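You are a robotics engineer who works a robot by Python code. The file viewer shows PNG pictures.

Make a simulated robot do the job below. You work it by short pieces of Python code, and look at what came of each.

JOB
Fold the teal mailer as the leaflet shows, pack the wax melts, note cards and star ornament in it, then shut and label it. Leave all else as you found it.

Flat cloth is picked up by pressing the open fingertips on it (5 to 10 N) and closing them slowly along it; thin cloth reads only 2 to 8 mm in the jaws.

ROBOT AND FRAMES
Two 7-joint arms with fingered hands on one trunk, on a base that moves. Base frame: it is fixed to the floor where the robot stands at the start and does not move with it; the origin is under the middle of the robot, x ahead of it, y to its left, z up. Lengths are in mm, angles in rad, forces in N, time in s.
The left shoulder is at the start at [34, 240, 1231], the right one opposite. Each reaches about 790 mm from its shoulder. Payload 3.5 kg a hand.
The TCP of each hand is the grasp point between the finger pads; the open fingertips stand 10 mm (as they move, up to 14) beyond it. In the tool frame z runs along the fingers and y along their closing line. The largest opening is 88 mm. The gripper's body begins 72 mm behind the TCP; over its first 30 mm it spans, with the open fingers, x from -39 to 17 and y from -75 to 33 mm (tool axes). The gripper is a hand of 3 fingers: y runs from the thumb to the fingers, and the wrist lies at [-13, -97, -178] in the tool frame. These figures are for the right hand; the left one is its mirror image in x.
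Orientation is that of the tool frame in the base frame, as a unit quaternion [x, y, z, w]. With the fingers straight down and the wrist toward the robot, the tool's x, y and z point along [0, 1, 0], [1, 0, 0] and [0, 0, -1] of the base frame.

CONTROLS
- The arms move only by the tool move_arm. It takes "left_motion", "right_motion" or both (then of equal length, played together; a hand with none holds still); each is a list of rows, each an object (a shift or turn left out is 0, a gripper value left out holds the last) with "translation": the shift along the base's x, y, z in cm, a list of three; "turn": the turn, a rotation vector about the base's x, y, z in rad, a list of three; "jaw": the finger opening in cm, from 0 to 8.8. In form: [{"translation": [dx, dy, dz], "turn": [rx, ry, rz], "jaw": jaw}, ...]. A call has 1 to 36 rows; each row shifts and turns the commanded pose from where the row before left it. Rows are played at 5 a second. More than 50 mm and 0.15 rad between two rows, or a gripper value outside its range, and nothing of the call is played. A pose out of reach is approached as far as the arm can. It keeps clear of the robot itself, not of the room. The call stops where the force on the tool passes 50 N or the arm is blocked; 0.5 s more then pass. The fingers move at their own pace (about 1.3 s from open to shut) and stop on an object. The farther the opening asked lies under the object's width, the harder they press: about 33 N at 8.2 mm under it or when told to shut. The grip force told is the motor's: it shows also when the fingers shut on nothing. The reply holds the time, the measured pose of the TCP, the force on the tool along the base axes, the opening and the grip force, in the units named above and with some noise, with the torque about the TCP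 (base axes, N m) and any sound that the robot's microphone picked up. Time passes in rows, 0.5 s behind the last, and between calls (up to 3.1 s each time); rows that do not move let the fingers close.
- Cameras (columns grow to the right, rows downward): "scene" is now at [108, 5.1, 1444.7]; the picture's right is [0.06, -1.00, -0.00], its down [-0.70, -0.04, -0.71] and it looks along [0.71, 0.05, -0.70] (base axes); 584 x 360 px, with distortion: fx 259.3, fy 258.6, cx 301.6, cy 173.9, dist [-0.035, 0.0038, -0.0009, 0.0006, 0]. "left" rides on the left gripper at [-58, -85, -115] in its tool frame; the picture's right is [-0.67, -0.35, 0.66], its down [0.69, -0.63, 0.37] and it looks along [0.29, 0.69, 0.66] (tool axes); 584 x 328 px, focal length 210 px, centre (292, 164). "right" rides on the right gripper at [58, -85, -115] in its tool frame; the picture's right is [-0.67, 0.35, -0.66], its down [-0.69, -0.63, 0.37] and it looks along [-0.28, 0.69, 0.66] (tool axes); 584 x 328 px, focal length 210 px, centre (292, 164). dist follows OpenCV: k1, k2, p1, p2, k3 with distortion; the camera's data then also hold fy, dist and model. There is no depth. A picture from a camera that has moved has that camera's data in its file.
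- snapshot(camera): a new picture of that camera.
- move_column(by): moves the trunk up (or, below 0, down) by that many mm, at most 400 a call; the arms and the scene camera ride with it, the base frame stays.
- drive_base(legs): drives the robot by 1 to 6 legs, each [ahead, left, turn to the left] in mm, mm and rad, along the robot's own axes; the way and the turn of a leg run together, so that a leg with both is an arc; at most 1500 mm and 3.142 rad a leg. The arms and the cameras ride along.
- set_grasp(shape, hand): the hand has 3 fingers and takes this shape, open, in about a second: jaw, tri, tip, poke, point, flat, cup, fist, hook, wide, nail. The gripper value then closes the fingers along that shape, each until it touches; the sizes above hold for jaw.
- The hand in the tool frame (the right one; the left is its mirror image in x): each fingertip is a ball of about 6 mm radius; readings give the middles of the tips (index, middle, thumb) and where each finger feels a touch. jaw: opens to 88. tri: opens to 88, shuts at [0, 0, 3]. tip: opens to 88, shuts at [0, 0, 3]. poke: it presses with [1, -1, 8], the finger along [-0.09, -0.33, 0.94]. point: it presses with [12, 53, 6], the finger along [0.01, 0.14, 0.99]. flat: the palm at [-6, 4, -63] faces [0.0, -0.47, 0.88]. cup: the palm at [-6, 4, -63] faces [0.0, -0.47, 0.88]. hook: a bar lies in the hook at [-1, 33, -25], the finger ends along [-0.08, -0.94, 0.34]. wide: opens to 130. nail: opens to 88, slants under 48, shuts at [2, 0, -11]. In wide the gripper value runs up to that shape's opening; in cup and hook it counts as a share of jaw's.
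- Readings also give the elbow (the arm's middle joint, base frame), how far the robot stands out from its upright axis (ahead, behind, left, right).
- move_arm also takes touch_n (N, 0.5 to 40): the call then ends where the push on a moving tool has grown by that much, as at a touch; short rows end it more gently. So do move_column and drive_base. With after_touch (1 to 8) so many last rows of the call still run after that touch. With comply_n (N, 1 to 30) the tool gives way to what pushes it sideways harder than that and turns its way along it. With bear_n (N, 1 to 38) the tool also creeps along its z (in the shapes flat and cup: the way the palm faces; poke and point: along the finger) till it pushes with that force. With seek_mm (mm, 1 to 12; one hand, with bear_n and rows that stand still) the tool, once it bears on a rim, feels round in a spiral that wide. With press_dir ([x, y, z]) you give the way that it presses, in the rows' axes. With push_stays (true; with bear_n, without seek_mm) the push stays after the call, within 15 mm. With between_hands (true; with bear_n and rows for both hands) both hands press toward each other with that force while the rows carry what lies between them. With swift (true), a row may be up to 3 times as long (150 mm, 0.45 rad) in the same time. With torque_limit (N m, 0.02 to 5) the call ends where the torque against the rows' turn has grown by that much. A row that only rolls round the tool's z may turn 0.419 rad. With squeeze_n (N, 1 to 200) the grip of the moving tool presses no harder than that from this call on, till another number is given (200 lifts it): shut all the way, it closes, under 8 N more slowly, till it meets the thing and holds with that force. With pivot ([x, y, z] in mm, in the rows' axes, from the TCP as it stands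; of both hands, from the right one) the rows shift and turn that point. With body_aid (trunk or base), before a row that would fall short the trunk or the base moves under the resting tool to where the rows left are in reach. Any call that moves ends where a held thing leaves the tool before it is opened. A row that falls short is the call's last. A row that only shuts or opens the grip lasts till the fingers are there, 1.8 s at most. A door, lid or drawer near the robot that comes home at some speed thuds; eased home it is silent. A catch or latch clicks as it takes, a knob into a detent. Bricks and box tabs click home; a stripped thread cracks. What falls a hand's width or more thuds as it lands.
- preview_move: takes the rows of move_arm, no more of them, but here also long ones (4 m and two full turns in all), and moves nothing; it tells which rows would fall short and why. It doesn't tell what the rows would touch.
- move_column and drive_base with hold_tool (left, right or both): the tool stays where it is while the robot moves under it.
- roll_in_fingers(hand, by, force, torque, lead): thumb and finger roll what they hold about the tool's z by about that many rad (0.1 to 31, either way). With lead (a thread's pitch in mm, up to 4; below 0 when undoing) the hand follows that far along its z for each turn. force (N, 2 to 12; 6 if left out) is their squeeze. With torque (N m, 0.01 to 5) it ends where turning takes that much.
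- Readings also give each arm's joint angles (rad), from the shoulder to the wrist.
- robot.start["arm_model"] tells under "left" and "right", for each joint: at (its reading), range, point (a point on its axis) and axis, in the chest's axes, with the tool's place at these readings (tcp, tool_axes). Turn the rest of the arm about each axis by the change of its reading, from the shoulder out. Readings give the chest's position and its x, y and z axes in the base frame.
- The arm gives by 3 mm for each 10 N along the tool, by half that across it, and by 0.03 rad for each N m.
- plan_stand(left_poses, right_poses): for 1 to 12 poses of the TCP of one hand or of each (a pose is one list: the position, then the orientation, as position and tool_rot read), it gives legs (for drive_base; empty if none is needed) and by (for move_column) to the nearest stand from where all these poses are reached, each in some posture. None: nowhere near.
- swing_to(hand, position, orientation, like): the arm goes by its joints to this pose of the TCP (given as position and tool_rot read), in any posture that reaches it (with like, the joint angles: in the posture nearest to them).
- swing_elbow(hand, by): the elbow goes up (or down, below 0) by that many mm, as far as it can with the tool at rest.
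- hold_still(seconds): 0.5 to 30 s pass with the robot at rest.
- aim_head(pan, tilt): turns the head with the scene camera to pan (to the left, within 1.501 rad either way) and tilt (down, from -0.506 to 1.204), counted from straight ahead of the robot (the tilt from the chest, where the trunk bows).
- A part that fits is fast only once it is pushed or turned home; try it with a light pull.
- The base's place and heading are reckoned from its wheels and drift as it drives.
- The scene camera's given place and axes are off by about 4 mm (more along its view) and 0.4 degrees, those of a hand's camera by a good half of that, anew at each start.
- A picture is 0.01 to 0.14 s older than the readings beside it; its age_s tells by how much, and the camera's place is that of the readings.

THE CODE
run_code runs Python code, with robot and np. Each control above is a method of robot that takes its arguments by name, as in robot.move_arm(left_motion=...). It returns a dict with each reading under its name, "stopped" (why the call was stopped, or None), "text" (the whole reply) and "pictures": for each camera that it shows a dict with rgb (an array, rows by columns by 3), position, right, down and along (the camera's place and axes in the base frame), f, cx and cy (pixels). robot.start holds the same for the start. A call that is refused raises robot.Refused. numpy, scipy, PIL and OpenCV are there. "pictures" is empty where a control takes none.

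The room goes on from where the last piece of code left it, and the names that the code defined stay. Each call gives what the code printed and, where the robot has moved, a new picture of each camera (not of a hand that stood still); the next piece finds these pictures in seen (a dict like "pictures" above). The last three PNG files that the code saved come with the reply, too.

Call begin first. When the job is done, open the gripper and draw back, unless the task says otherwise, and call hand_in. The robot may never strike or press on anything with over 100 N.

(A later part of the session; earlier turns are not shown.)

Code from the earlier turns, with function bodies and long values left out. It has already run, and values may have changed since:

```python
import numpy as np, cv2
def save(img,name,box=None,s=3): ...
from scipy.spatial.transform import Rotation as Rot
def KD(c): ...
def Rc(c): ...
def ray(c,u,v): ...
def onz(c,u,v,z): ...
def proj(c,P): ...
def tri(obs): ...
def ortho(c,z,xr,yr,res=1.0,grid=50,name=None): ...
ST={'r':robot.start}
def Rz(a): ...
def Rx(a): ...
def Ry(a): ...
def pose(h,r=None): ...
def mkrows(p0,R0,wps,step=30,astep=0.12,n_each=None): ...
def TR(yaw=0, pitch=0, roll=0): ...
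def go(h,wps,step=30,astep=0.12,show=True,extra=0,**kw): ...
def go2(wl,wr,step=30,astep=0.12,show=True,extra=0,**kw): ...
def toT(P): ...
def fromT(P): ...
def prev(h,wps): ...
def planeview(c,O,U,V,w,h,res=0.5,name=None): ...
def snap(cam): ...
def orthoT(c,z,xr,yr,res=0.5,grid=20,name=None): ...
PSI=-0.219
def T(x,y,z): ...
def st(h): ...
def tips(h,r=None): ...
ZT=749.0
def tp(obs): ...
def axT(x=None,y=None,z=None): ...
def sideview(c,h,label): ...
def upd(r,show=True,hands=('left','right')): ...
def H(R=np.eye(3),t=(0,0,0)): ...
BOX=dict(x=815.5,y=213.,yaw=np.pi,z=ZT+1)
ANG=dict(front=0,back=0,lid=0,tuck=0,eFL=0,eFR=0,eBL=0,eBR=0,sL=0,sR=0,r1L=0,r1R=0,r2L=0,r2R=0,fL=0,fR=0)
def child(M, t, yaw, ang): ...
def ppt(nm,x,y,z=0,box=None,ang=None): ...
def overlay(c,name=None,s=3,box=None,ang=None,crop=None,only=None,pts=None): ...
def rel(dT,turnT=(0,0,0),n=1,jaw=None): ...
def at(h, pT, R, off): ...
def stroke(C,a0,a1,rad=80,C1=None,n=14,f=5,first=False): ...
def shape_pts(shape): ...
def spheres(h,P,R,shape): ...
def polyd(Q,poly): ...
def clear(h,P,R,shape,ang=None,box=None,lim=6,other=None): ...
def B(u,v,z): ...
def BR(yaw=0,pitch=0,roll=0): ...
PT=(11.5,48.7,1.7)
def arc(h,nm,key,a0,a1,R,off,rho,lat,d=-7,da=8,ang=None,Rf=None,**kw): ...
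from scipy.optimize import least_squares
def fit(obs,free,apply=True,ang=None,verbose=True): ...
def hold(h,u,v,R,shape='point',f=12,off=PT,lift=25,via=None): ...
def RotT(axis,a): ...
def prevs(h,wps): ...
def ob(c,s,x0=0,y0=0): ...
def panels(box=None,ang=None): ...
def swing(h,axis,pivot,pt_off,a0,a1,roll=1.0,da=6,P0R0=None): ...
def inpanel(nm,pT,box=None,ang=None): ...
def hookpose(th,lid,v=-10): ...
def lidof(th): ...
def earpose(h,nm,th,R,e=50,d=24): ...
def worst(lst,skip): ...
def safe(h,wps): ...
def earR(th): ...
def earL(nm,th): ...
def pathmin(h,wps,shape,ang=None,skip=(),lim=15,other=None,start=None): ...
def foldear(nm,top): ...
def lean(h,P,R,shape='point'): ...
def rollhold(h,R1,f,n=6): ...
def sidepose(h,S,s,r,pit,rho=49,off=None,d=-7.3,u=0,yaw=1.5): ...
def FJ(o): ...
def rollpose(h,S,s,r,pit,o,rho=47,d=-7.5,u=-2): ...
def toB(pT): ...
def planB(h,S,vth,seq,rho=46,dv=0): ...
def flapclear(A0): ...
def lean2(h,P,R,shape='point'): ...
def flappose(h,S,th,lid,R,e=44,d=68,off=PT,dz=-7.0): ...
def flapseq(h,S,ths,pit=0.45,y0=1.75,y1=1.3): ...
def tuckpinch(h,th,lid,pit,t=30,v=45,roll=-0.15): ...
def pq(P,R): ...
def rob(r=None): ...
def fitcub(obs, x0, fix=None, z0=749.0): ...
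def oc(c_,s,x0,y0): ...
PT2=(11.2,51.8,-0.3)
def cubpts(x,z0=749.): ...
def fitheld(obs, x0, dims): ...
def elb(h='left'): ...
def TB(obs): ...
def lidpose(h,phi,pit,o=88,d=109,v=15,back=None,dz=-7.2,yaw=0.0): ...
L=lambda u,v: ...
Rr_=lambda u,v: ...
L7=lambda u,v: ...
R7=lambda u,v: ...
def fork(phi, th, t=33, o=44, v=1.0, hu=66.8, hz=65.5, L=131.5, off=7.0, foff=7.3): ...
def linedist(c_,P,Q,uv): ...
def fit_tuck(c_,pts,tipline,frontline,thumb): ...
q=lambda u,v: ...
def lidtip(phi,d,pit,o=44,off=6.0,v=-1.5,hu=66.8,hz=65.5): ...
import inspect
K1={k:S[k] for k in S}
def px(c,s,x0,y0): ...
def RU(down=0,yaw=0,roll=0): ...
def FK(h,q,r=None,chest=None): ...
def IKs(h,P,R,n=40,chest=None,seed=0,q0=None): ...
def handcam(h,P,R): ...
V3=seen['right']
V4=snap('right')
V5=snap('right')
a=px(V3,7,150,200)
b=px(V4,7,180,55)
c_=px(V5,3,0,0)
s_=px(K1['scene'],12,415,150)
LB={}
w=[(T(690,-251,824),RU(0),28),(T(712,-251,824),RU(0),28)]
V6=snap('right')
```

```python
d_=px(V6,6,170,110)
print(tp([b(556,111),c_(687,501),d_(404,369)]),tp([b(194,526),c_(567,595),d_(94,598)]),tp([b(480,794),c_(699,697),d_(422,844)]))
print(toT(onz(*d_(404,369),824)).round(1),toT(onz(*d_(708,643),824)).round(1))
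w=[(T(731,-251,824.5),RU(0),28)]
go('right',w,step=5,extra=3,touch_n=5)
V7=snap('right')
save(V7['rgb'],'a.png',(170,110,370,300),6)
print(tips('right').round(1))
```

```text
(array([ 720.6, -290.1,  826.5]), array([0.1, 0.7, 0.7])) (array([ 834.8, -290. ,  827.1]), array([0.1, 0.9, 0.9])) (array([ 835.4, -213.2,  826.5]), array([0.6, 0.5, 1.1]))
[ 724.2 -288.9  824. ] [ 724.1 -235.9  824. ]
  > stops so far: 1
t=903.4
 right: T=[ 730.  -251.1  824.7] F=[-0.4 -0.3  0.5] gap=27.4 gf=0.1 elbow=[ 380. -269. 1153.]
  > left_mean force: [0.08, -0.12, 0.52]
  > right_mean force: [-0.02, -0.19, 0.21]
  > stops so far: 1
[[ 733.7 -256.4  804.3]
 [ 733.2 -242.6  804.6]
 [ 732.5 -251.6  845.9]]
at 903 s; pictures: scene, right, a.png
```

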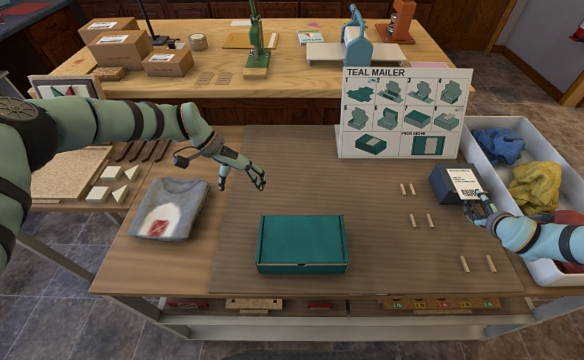

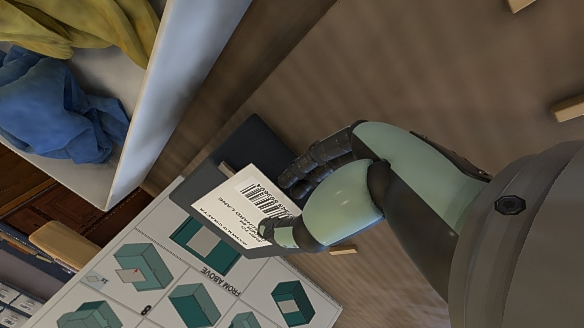

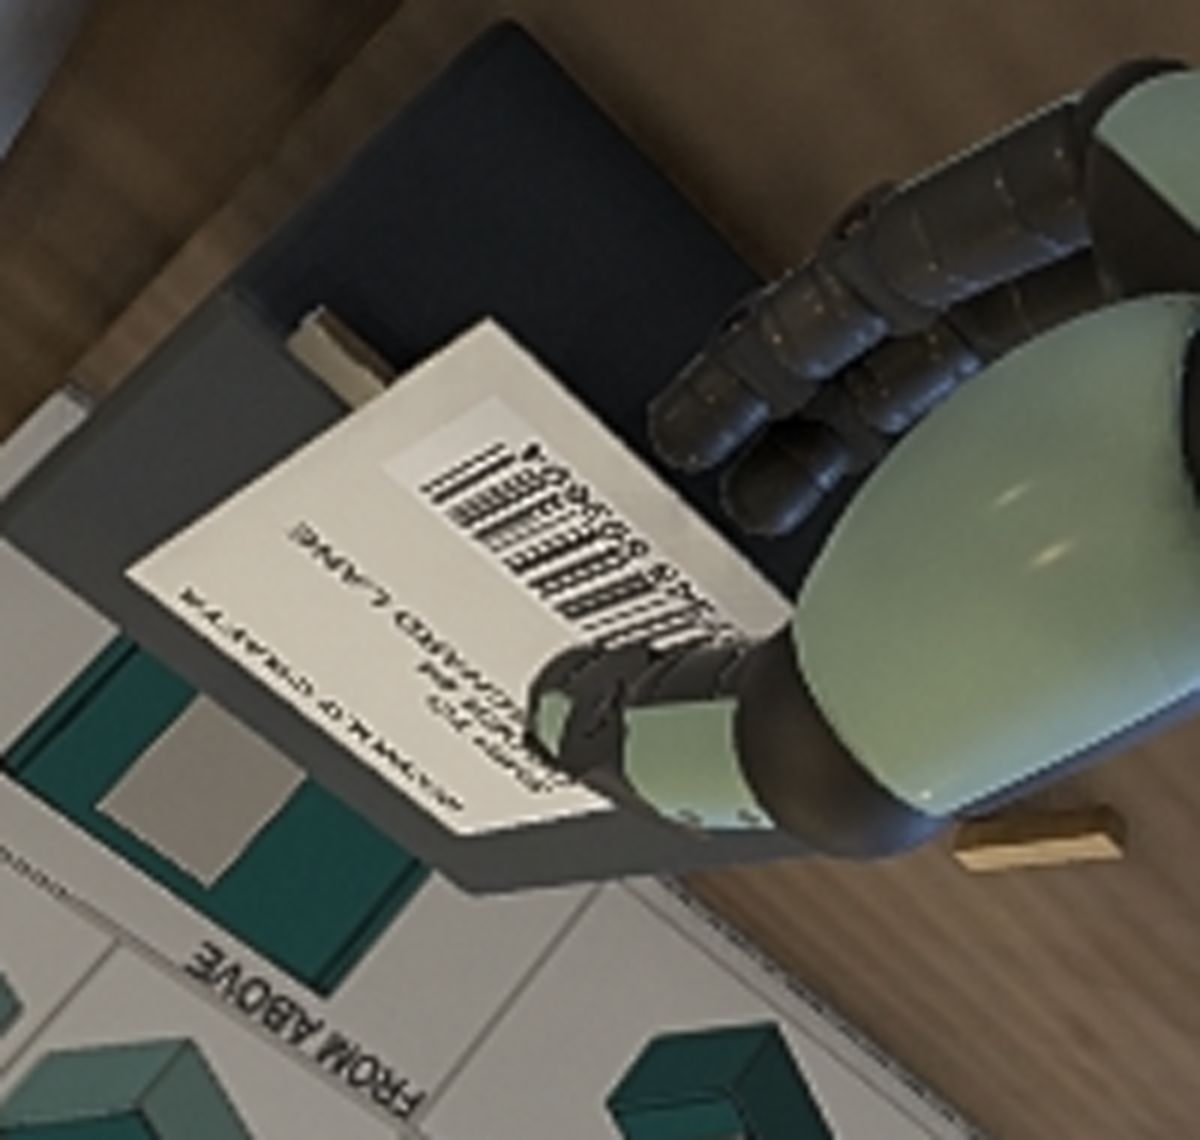

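```python
r=robot.move_arm(right_motion=rel((1,0,1.3))+[{'jaw':1.2}]+[{}]*2+[{'jaw':0.6}]+[{}]*2+[{'jaw':0.0}]+[{}]*10,squeeze_n=15)
upd(r)
print(tips('right').round(1))
V8=snap('right')
save(V8['rgb'],'a.png',(170,110,370,300),6)
```

```text
t=910.9
 left: T=[707.6 382.4 889. ] F=[-0.6  0.3 -0.2] gap=80.8 gf=0.1 elbow=[ 519.  574. 1216.]
 right: T=[ 731.3 -250.9  825.5] F=[-0.5 -0.2  0.3] gap=0.0 gf=14.6 elbow=[ 378. -270. 1151.]
  > left_mean force: [0.02, -0.07, -0.11]
  > right_mean force: [0.03, -0.04, 0.11]
  > right_touch: [[5.8, 1.2, 2.1], [-9.5, 0.2, 2.5], [-0.1, -0.3, 1.9]]
  > stops so far: 1
[[ 732.8 -255.8  820.8]
 [ 734.1 -241.   821.6]
 [ 732.3 -250.6  828.2]]
at 911 s; pictures: scene, right, a.png
```

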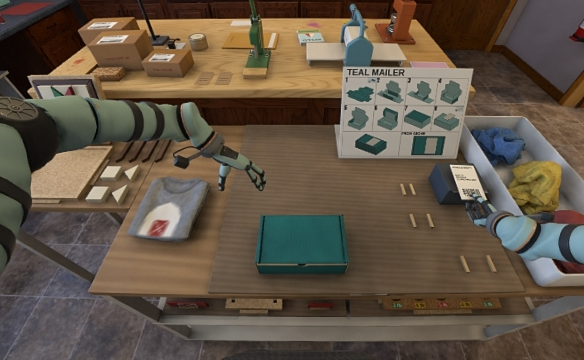

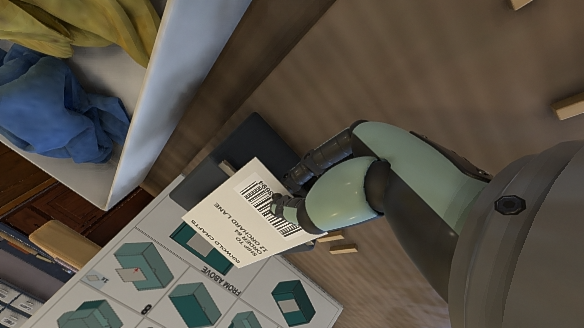

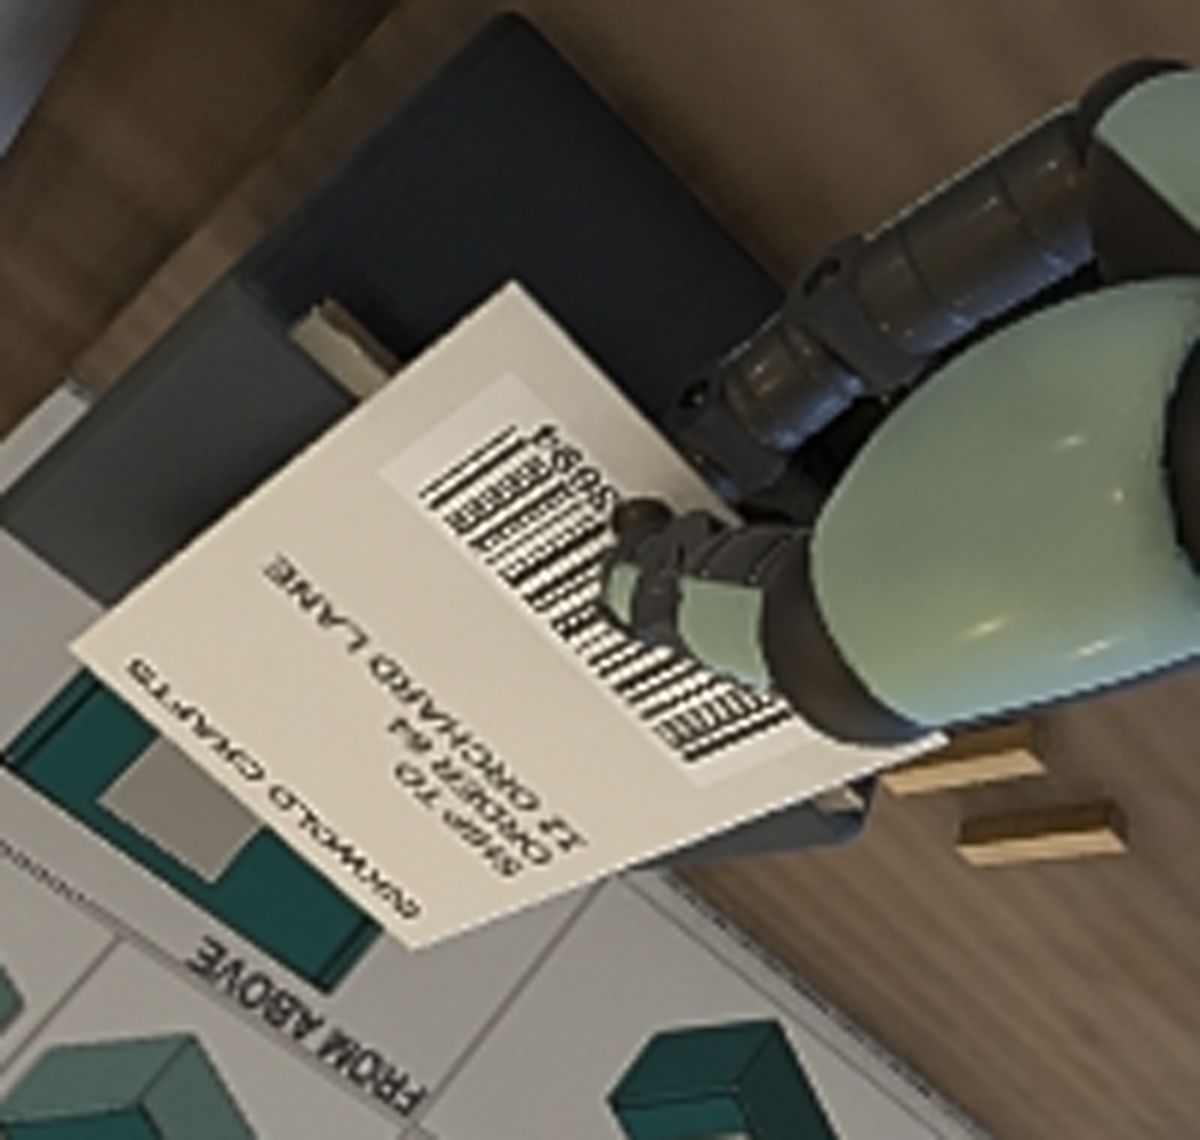

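```python
PR,RR=pose('right')
w=[(PR+fromT((-3,0,12)),RR),(PR+fromT((-20,0,50)),RR),(T(690,-200,900),RR)]
safe('right',w); go('right',w,step=10,extra=2,touch_n=8)
V9=snap('right'); S9=snap('scene')
save(V9['rgb'],'a.png',(170,130,350,290),7)
print(tips('right').round(1), ST['r']['right_touch'])
```

```text
> stops so far: 1
t=918.2
 right: T=[ 690.3 -198.7  899.5] F=[ 0.9  0.3 -0.3] gap=0.0 gf=15.1 elbow=[ 357. -285. 1222.]
  > left_mean force: [0.28, -0.22, -0.15]
  > right_mean force: [0.26, 0.19, 0.35]
  > right_touch: [[5.1, 0.2, 1.2], [-9.7, -1.1, 2.2], [-0.7, -0.1, 1.3]]
  > stops so far: 1
[[ 691.9 -203.6  895.3]
 [ 692.1 -187.6  897.6]
 [ 691.9 -198.8  903.4]] [[5.1, 0.2, 1.2], [-9.7, -1.1, 2.2], [-0.7, -0.1, 1.3]]
at 918 s; pictures: scene, right, a.png
```

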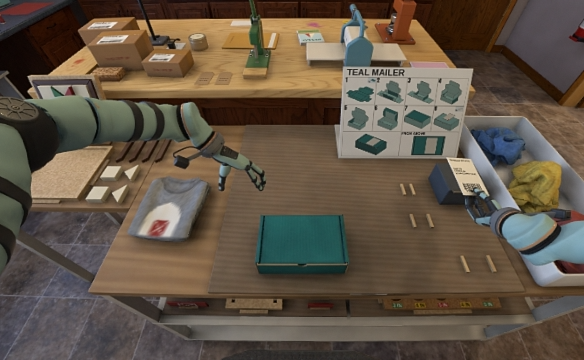

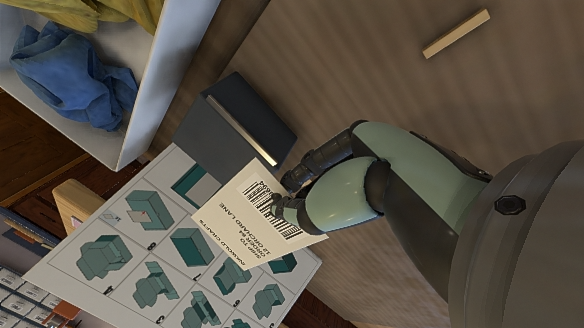

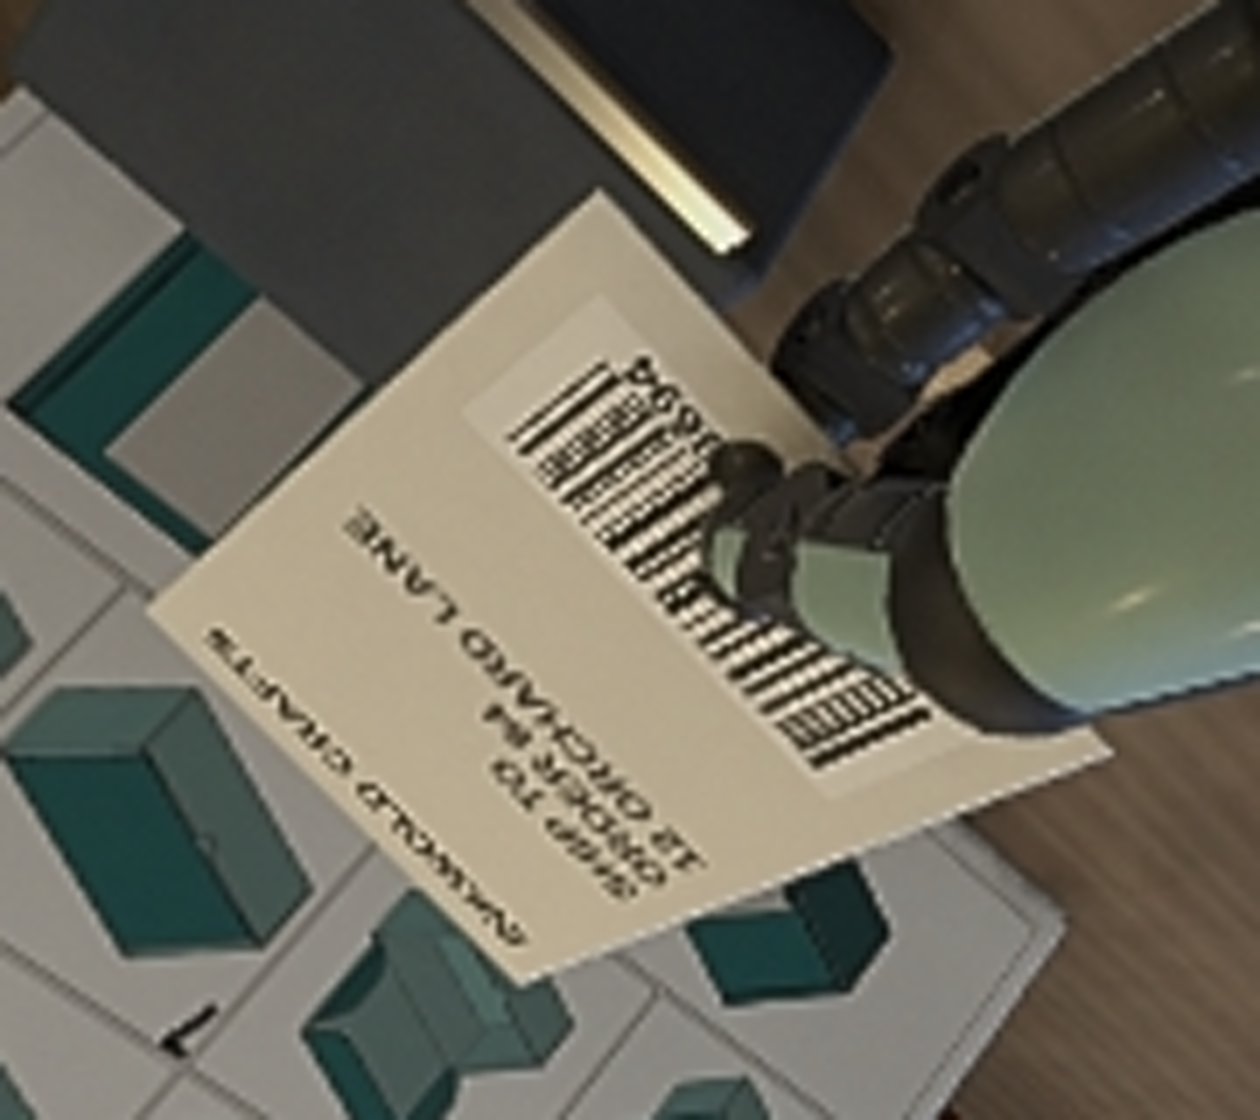

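```python
LL,LW=114.3,76.2
LC=dict(FL=(LL/2,LW/2,0),FR=(LL/2,-LW/2,0),NL=(-LL/2,LW/2,0),NR=(-LL/2,-LW/2,0))
def fitlab(obs,x0=None,verbose=True):
    # obs: list of (name,(cam,u,v)); returns centre (T) and rotation (T)
    P,R=pose('right')
    x0=np.r_[toT(P+R@[0,0,47]),0,0,0] if x0 is None else np.array(x0,float)
    def res(x):
        M=Rot.from_rotvec(x[3:]).as_matrix(); o=[]
        for nm,(c,u,v) in obs: o+=list(proj(c,fromT(x[:3]+M@np.array(LC[nm])))[0]-[u,v])
        return np.array(o)
    s=least_squares(res,x0); M=Rot.from_rotvec(s.x[3:]).as_matrix()
    if verbose: print('centre',s.x[:3].round(1),'yaw,pitch(down),roll deg',Rot.from_matrix(M).as_euler('ZYX',degrees=True).round(1),'res',np.hypot(*res(s.x).reshape(-1,2).T).round(2))
    return s.x[:3],M
e_=px(V9,7,170,130)
cT,MT=fitlab([('NR',e_(599,186)),('FR',e_(146,607)),('FL',e_(522,986)),('NL',e_(1115,753))])
P,R=pose('right')
Lc=R.T@(fromT(cT)-P); LM=R.T@Rz(PSI)@MT
print(Lc.round(1),LM.round(3))
print('TCP in label frame',(LM.T@(-Lc)).round(1))
for k,v in LC.items(): print(k,(Lc+LM@np.array(v)).round(1))
```

```text
centre [ 734.9 -197.5  907.9] yaw,pitch(down),roll deg [ 4.  -8.2  9.4] res [0.1  0.22 0.19 0.07]
[-1.1 -8.2 44.7] [[-0.067 -0.983  0.172]
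 [-0.137 -0.162 -0.977]
 [ 0.988 -0.089 -0.124]]
TCP in label frame [-45.3   1.6  -2.3]
FL [-42.3 -22.2  97.7]
FR [ 32.6  -9.9 104.5]
NL [-34.7  -6.5 -15.2]
NR [40.2  5.8 -8.4]
at 918 s; pictures: none, as the robot has not moved
```

```python
def labpose(u,v,z,th,yaw=0,roll=0):
    # far-edge middle at B(u,v,z), label tilted th (deg) with its far end down
    M=Rz(PSI+BOX['yaw']+np.radians(yaw))@Ry(np.radians(th))@Rx(np.radians(roll))
    c=T(*B(u,v,z))-M@np.array([LL/2,0,0])
    R=M@LM.T
    return c-R@Lc,R
ANG.update(lid=92)
P1,R1=labpose(57,-19.5,101,19)
Pp,Rp=labpose(57,-19.5,66.4,19)
print(toB(toT(Pp)).round(1),clear('right',Pp,Rp,('jaw',0),lim=15),clear('right',Pp,Rp,('jaw',8),lim=15))
w=[(T(680,-50,915),RU(0.2,0,-0.08)),(T(620,130,905),R1),(P1,R1)]
print(prevs('right',w+[(Pp,Rp)]))
print(pathmin('right',w,('jaw',0),lim=30,other=('left',*pose('left'),('jaw',88))))
for s in IKs('right',Pp,Rp,14)[:6]: print(s)
```

```text
[-40.6 -17.9  97.6] [('front', 'mid1', 11.3), ('front', 'mid2', 10.6), ('lid', 'mid2', 14.5), ('lid', 'mid3', 14.8), ('tuck', 'mid2', 14.7)] [('front', 'mid1', 10.7), ('front', 'mid2', 8.7), ('front', 'mid3', 13.8), ('lid', 'mid2', 12.1), ('lid', 'mid3', 12.1), ('tuck', 'mid2', 12.2), ('tuck', 'mid3', 13.7)]
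every row is in reach
{}
(0.48, array([ 1.81,  0.15, -2.08,  1.87,  1.46, -1.39, -0.48]), array([ 530.,   79., 1220.]))
(0.44, array([ 1.86,  0.12, -2.12,  1.87, -2.42,  1.32,  1.93]), array([ 526.,   90., 1231.]))
(0.39, array([ 0.81,  0.25, -1.23,  1.88,  2.45,  2.47,  0.45]), array([437., -28., 973.]))
(0.32, array([ 2.02,  0.  , -2.25,  1.86, -2.26,  1.08,  2.12]), array([ 504.,  133., 1262.]))
(0.19, array([ 0.17, -0.21, -0.73,  1.85,  0.22, -2.23, -1.8 ]), array([259.,  72., 903.]))
(0.0, array([ 1.47,  0.29, -1.8 ,  1.88, -2.86,  1.82,  1.46]), array([ 532.,   12., 1136.]))
at 920 s; pictures: scene
```

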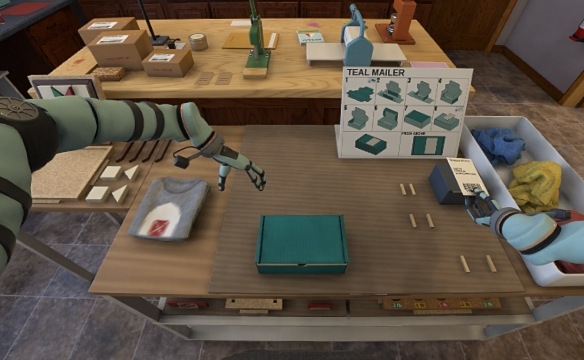

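```python
P1,R1=labpose(57,-19.5,101,17)
w=[(T(680,-50,915),RU(0.2,0,-0.08)),(T(620,130,905),R1),(P1,R1)]
safe('right',w); go('right',w,step=18,astep=0.06,extra=3)
print(ST['r']['right_joint angles'])
W1=snap('right'); W1L=snap('left'); W1S=snap('scene')
save(W1['rgb'],'a.png',None,3); save(W1L['rgb'],'b.png',(250,0,500,220),5)
```

```text
> stops so far: 1
t=928.7
 right: T=[568.1 213.  880.7] F=[-0.3  0.6 -1.1] gap=0.0 gf=15.2 elbow=[ 536.   40. 1203.]
  > left_mean force: [-0.06, -0.01, 0.05]
  > right_mean force: [0.36, -0.05, -0.17]
  > right_touch: [[4.7, 0.5, 1.2], [-11.3, -1.2, 2.3], [-1.8, -1.5, 2.4]]
  > stops so far: 1
[1.705, 0.267, -1.904, 1.963, 1.499, -1.689, -0.436]
at 929 s; pictures: scene, right, a.png, b.png
```

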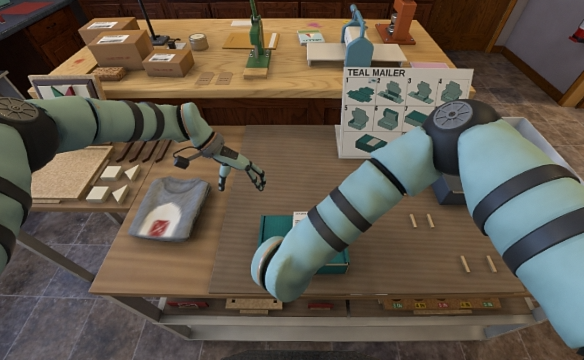

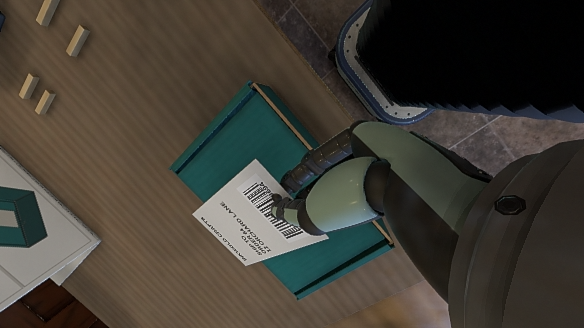

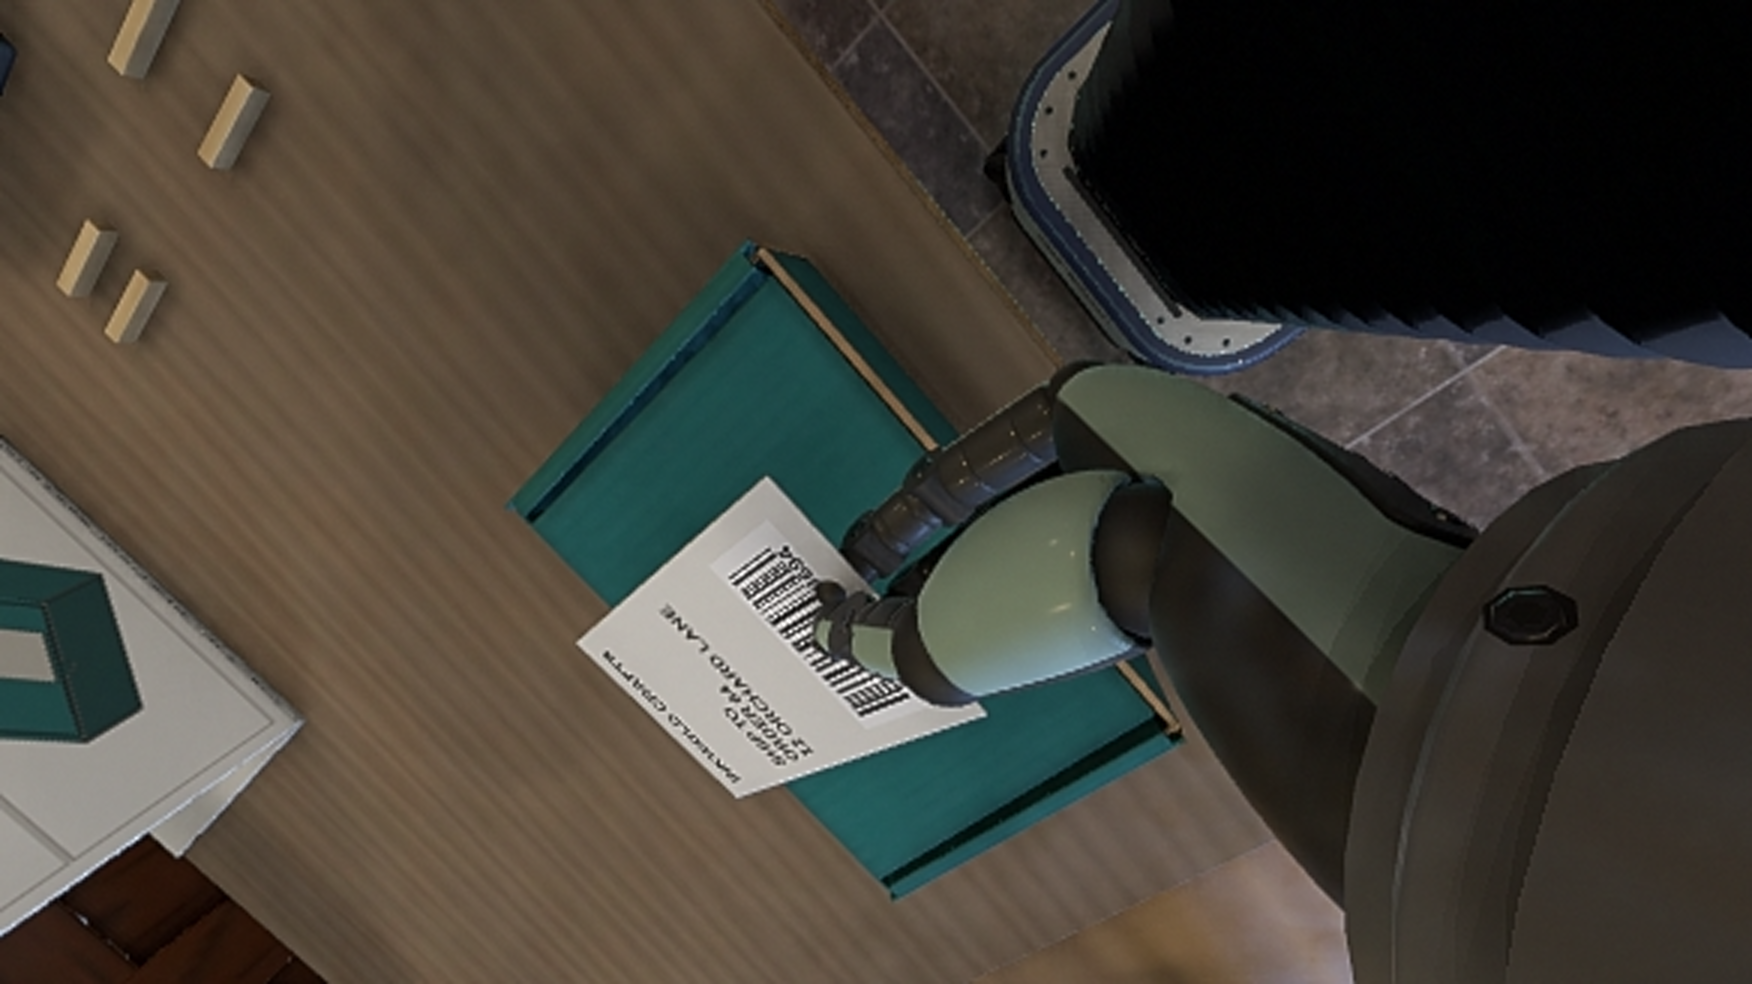

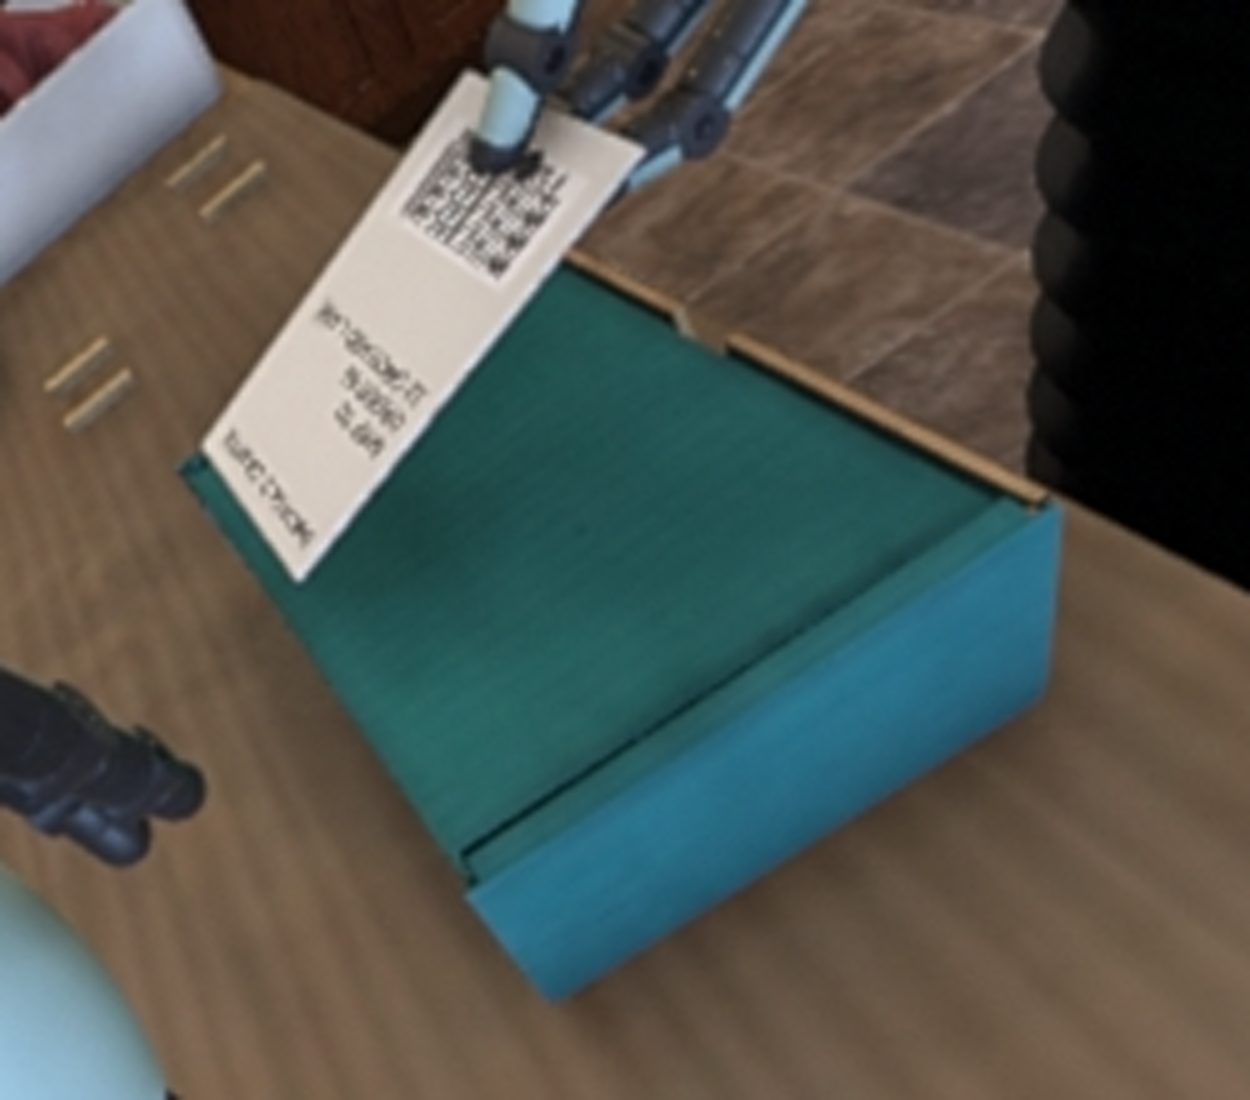

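```python
r_=px(W1,3,0,0); l_=px(W1L,5,250,0)
for nm,o in dict(BR=[r_(507,505),l_(177,468)],BL=[r_(893,902),l_(467,893)],FLc=[r_(1183,740),l_(1062,505)],lidBL=[r_(882,882),l_(461,852)]).items(): print(nm,TB(o))
for z in (66,68):
    cs=np.array([toB(toT(onz(*r_(*p),ZT+z))) for p in [(748,241),(507,505),(893,902),(1183,740)]]); print(z,cs.round(1).tolist(),cs.mean(0).round(1))
    print('  left',[toB(toT(onz(*l_(*p),ZT+z))).round(1) for p in [(177,468),(467,893),(1062,505)]])
obsR=[('NR',r_(767,476)),('FR',r_(576,642)),('FL',r_(738,798)),('NL',r_(987,715))]
obsL=[('NR',l_(467,69)),('FR',l_(201,445)),('FL',l_(299,582)),('NL',l_(644,149))]
for o in (obsR,obsL,obsR+obsL):
    cT,MT=fitlab(o); print('  far edge',toB(cT+MT@[LL/2,0,0]).round(1))
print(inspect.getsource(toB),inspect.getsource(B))
```

```text
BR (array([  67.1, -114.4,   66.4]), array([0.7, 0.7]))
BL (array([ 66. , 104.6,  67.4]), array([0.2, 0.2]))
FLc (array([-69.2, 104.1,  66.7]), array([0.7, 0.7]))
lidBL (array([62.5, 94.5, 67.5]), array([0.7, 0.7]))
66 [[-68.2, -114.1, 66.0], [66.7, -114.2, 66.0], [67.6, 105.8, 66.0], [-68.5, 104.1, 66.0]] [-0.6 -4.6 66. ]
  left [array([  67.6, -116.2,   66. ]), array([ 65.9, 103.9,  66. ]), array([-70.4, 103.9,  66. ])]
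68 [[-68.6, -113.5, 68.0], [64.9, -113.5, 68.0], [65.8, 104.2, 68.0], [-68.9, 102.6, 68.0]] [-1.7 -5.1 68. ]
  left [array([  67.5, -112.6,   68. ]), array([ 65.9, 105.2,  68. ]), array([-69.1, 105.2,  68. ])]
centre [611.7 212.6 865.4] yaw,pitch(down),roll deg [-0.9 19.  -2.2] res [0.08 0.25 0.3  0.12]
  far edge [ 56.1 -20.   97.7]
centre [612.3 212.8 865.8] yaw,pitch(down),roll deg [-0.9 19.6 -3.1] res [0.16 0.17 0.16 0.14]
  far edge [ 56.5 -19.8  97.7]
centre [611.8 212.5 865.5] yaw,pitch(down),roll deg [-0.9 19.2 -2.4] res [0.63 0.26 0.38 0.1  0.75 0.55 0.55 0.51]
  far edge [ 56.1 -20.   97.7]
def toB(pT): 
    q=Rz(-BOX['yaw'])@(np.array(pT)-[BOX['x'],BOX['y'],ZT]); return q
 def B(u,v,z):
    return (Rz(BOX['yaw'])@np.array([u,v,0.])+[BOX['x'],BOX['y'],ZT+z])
at 929 s; pictures: none, as the robot has not moved
```

```python
cT,MT=fitlab(obsR+obsL)
P,R=pose('right')
Lc=R.T@(fromT(cT)-P); LM=R.T@Rz(PSI)@MT
cB=B(-1.2,-4.9,0); BOX.update(x=float(cB[0]),y=float(cB[1]),yaw=0.011); print(BOX)
P1,R1=labpose(57.5,-19.7,72.5,17)
print(clear('right',P1+[0,0,-6],R1,('jaw',8),lim=15))
safe('right',[(P1,R1)]); go('right',[(P1,R1)],step=6,astep=0.03,extra=2,touch_n=5)
upd(robot.set_grasp(shape='point',hand='left'),True,('left',))
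RLp=BR(-1.4,0,0)
wl=[(at('left',B(60,60,135),RLp,PT),RLp),(at('left',B(58,10,110),RLp,PT),RLp)]
print(PT,PT2, prevs('left',wl+[(at('left',B(50,-20,74),RLp,PT),RLp)]))
print(pathmin('left',wl+[(at('left',B(50,-20,74),RLp,PT),RLp)],'point',lim=25,other=('right',*pose('right'),('jaw',0))))
```

```text
centre [611.8 212.5 865.5] yaw,pitch(down),roll deg [-0.9 19.2 -2.4] res [0.63 0.26 0.38 0.1  0.75 0.55 0.55 0.51]
{'x': 608.334329119764, 'y': 226.39172011810965, 'yaw': 0.011, 'z': 750.0, 'rx': 0.0, 'ry': 0.0}
[('front', 'mid1', 7.6), ('front', 'mid2', 5.9), ('front', 'mid3', 12.8), ('lid', 'mid1', 14.2), ('lid', 'mid2', 10.0), ('lid', 'mid3', 10.4), ('tuck', 'mid1', 14.2), ('tuck', 'mid2', 10.0), ('tuck', 'mid3', 12.2)]
  > stops so far: 1
t=932.6
 right: T=[566.7 206.5 850.2] F=[ 0.5 -0.6 -0.1] gap=0.3 gf=14.9 elbow=[ 535.   35. 1179.]
  > left_mean force: [0.13, 0.43, 0.06]
  > right_mean force: [0.35, -0.6, -0.21]
  > right_touch: [[4.8, 0.5, 2.0], [-12.0, 0.0, 2.5], [-1.7, -0.1, 1.1]]
  > stops so far: 1
t=934.2
 left: T=[706.5 382.9 888.7] F=[ 0.3 -0.6 -0.7] gap=0.0 gf=0.1 elbow=[ 521.  574. 1214.]
  > right_touch: [[4.6, 1.0, 2.1], [-11.1, -0.6, 2.7], [-1.6, 0.1, 2.1]]
  > stops so far: 1
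(11.5, 48.7, 1.7) (11.2, 51.8, -0.3) every row is in reach
{'lid': ('idx3', 2.1, 2), 'back': ('idx3', 12.0, 2)}
at 934 s; pictures: scene, right, left
```

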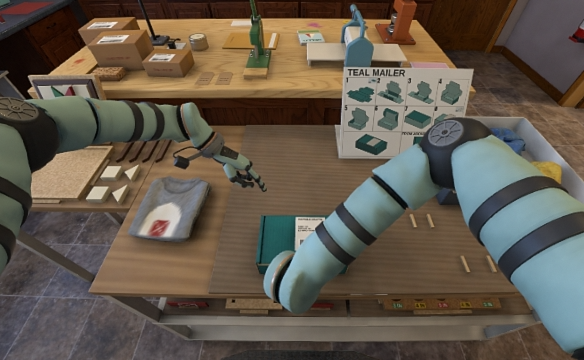

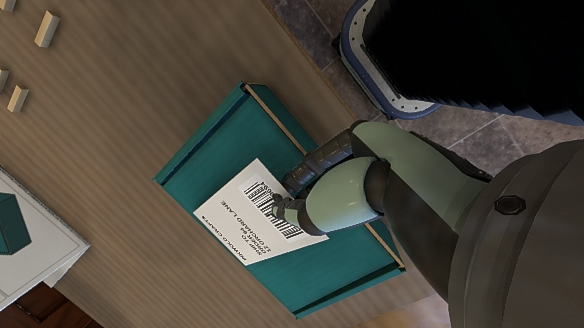

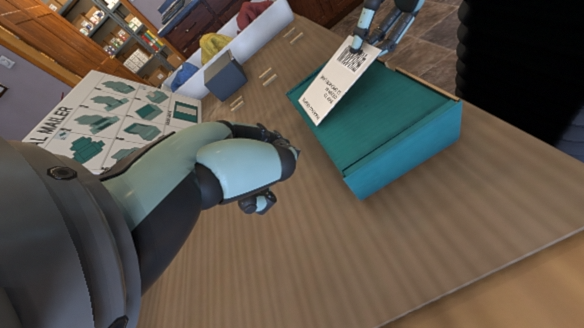

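```python
print(ST['r']['left_fingertips'])
wl=[(at('left',B(65,60,135),RLp,PT),RLp),(at('left',B(56,-19.7,100),RLp,PT),RLp)]
safe('left',wl); go('left',wl,step=15,extra=2,touch_n=6)
print([toB(t).round(1) for t in tips('left')], ST['r']['left_fingertips'])
W2=snap('right'); W2L=snap('left')
save(W2['rgb'],'a.png',(130,70,430,328),4); save(W2L['rgb'],'b.png',None,2)
```

```text
[[-12.6, 55.8, -0.9], [8.0, -6.4, -43.8], [-15.7, 27.8, -22.2]]
  > stops so far: 1
t=940.4
 left: T=[667.  255.8 852.3] F=[-0.4 -0.1  0.2] gap=0.0 gf=0.1 elbow=[ 533.  517. 1233.]
  > left_mean force: [-0.12, -0.34, -0.33]
  > right_mean force: [-0.39, -0.07, -0.05]
  > right_touch: [[4.6, 1.0, 2.6], [-10.8, -1.3, 1.5], [-2.5, -0.8, 2.3]]
  > stops so far: 1
[array([ 56. , -24.3, 103.7]), array([ 65.5,  35.8, 151. ]), array([ 48.9,   0.7, 126.1])] [[-11.9, 51.8, -0.5], [7.6, -5.9, -47.7], [-14.6, 25.9, -22.9]]
at 940 s; pictures: scene, left, a.png, b.png
```

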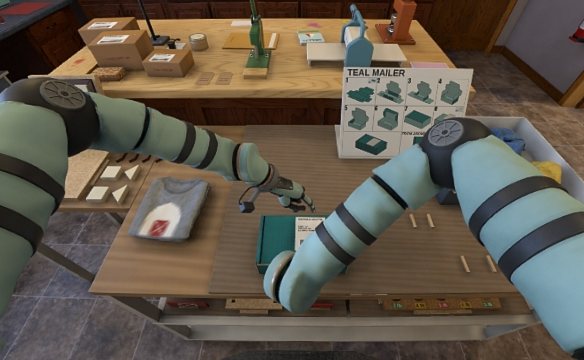

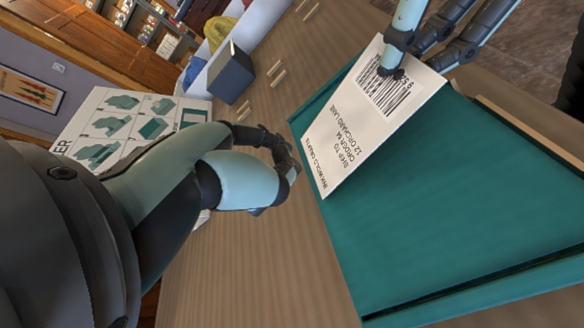

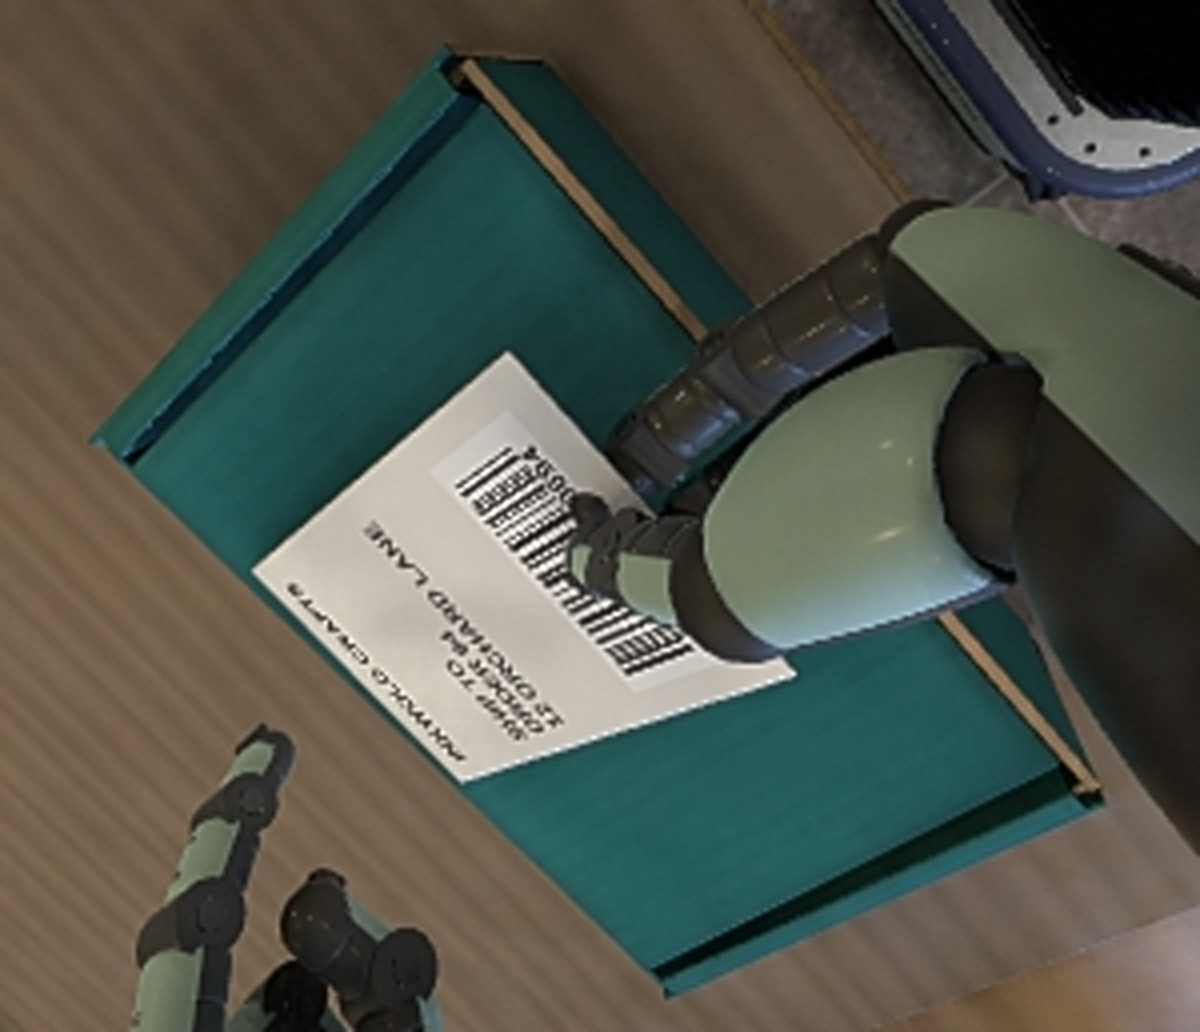

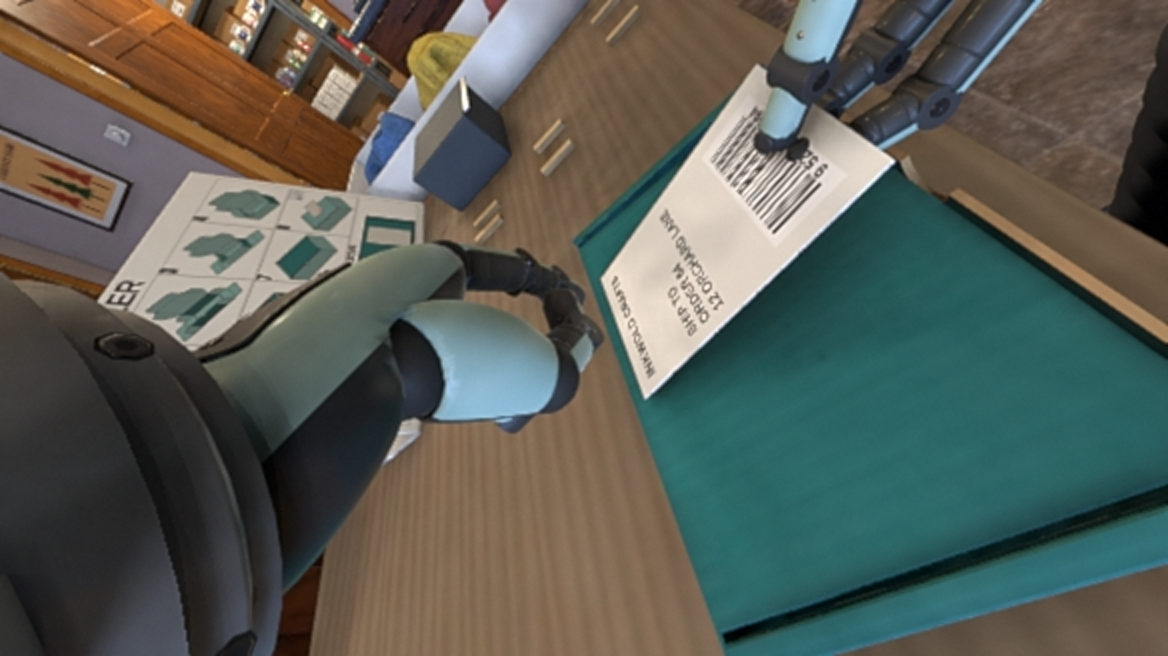

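```python
r_=px(W2,4,130,70); l_=px(W2L,2,0,0)
cs=np.array([toB(toT(onz(*r_(*p),ZT+66.7))) for p in [(445,44),(88,441),(668,999),(1104,801)]]); print(cs.round(1).tolist(),cs.mean(0).round(1))
print('BR',TB([r_(88,441),l_(573,242)]),'lid BL',TB([r_(654,973),l_(722,637)]))
obsR=[('NR',r_(508,350)),('FR',r_(251,571)),('FL',r_(463,783)),('NL',r_(798,676))]
obsL=[('NR',l_(757,64)),('FR',l_(601,277)),('FL',l_(645,399)),('NL',l_(896,161))]
for o in (obsR,obsL,obsR+obsL):
    cT,MT=fitlab(o); print('  far corners',[toB(cT+MT@np.array(LC[k])).round(1) for k in ('FL','FR')])
print('left tip by right cam',[toB(toT(onz(*r_(266,753),ZT+z))).round(1) for z in (100,103.7)])
```

```text
[[-68.3, -109.3, 66.7], [68.2, -109.4, 66.7], [68.2, 110.5, 66.7], [-68.3, 109.0, 66.7]] [-0.1  0.2 66.7]
BR (array([  68.9, -109.5,   64.9]), array([0.9, 0.9])) lid BL (array([63.3, 99.7, 67.6]), array([0.4, 0.4]))
centre [610.  205.9 838.5] yaw,pitch(down),roll deg [ 0.4 17.1  0.9] res [0.08 0.16 0.23 0.13]
  far corners [array([56.4, 17.4, 73.2]), array([ 55.7, -58.8,  72.1])]
centre [610.6 205.8 836.1] yaw,pitch(down),roll deg [ 0.2 16.9  0.2] res [0.29 0.68 0.41 0.11]
  far corners [array([57. , 17.1, 70.6]), array([ 56.4, -59.1,  70.4])]
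centre [610.8 206.4 837. ] yaw,pitch(down),roll deg [ 0.2 16.9  0.6] res [0.92 0.6  0.62 0.7  0.5  0.95 0.8  0.38]
  far corners [array([57.3, 17.7, 71.7]), array([ 56.5, -58.5,  71. ])]
left tip by right cam [array([ 61. , -26.9, 100. ]), array([ 56. , -27.8, 103.7])]
at 940 s; pictures: none, as the robot has not moved
```

```python
r=robot.move_arm(right_motion=rel((0.7,0.8,-4.5),n=4)+[{}]*3); upd(r,True,('right',))
PL,RL=pose('left')
go('left',[(PL+fromT((-4,6,-20)),RL)],step=5,extra=2,touch_n=4)
print([toB(t).round(1) for t in tips('left')][0])
W3=snap('right'); W3L=snap('left')
save(W3['rgb'],'a.png',(130,70,430,328),4); save(W3L['rgb'],'b.png',(230,20,490,230),5)
```

```text
t=941.9
 right: T=[566.8 206.5 845.1] F=[0.5 0.4 0.3] gap=0.2 gf=14.7 elbow=[ 535.   36. 1174.]
  > left_mean force: [-0.3, -0.2, 0.02]
  > right_mean force: [0.05, 0.38, 0.18]
  > right_touch: [[6.0, 0.9, 2.1], [-11.5, -0.3, 1.9], [-2.2, -0.2, 2.0]]
  > stops so far: 1
  > stops so far: 1
t=943.5
 left: T=[663.6 263.8 832.4] F=[-0.5  0.7 -0.1] gap=0.0 gf=0.2 elbow=[ 535.  523. 1216.]
  > left_mean force: [0.27, -0.06, -0.18]
  > right_mean force: [0.26, -0.05, 0.28]
  > right_touch: [[4.6, 0.8, 2.1], [-11.1, -0.8, 2.5], [-2.2, 0.5, 2.3]]
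  > stops so far: 1
[ 52.8 -16.3  83.9]
at 944 s; pictures: scene, right, left, a.png, b.png
```

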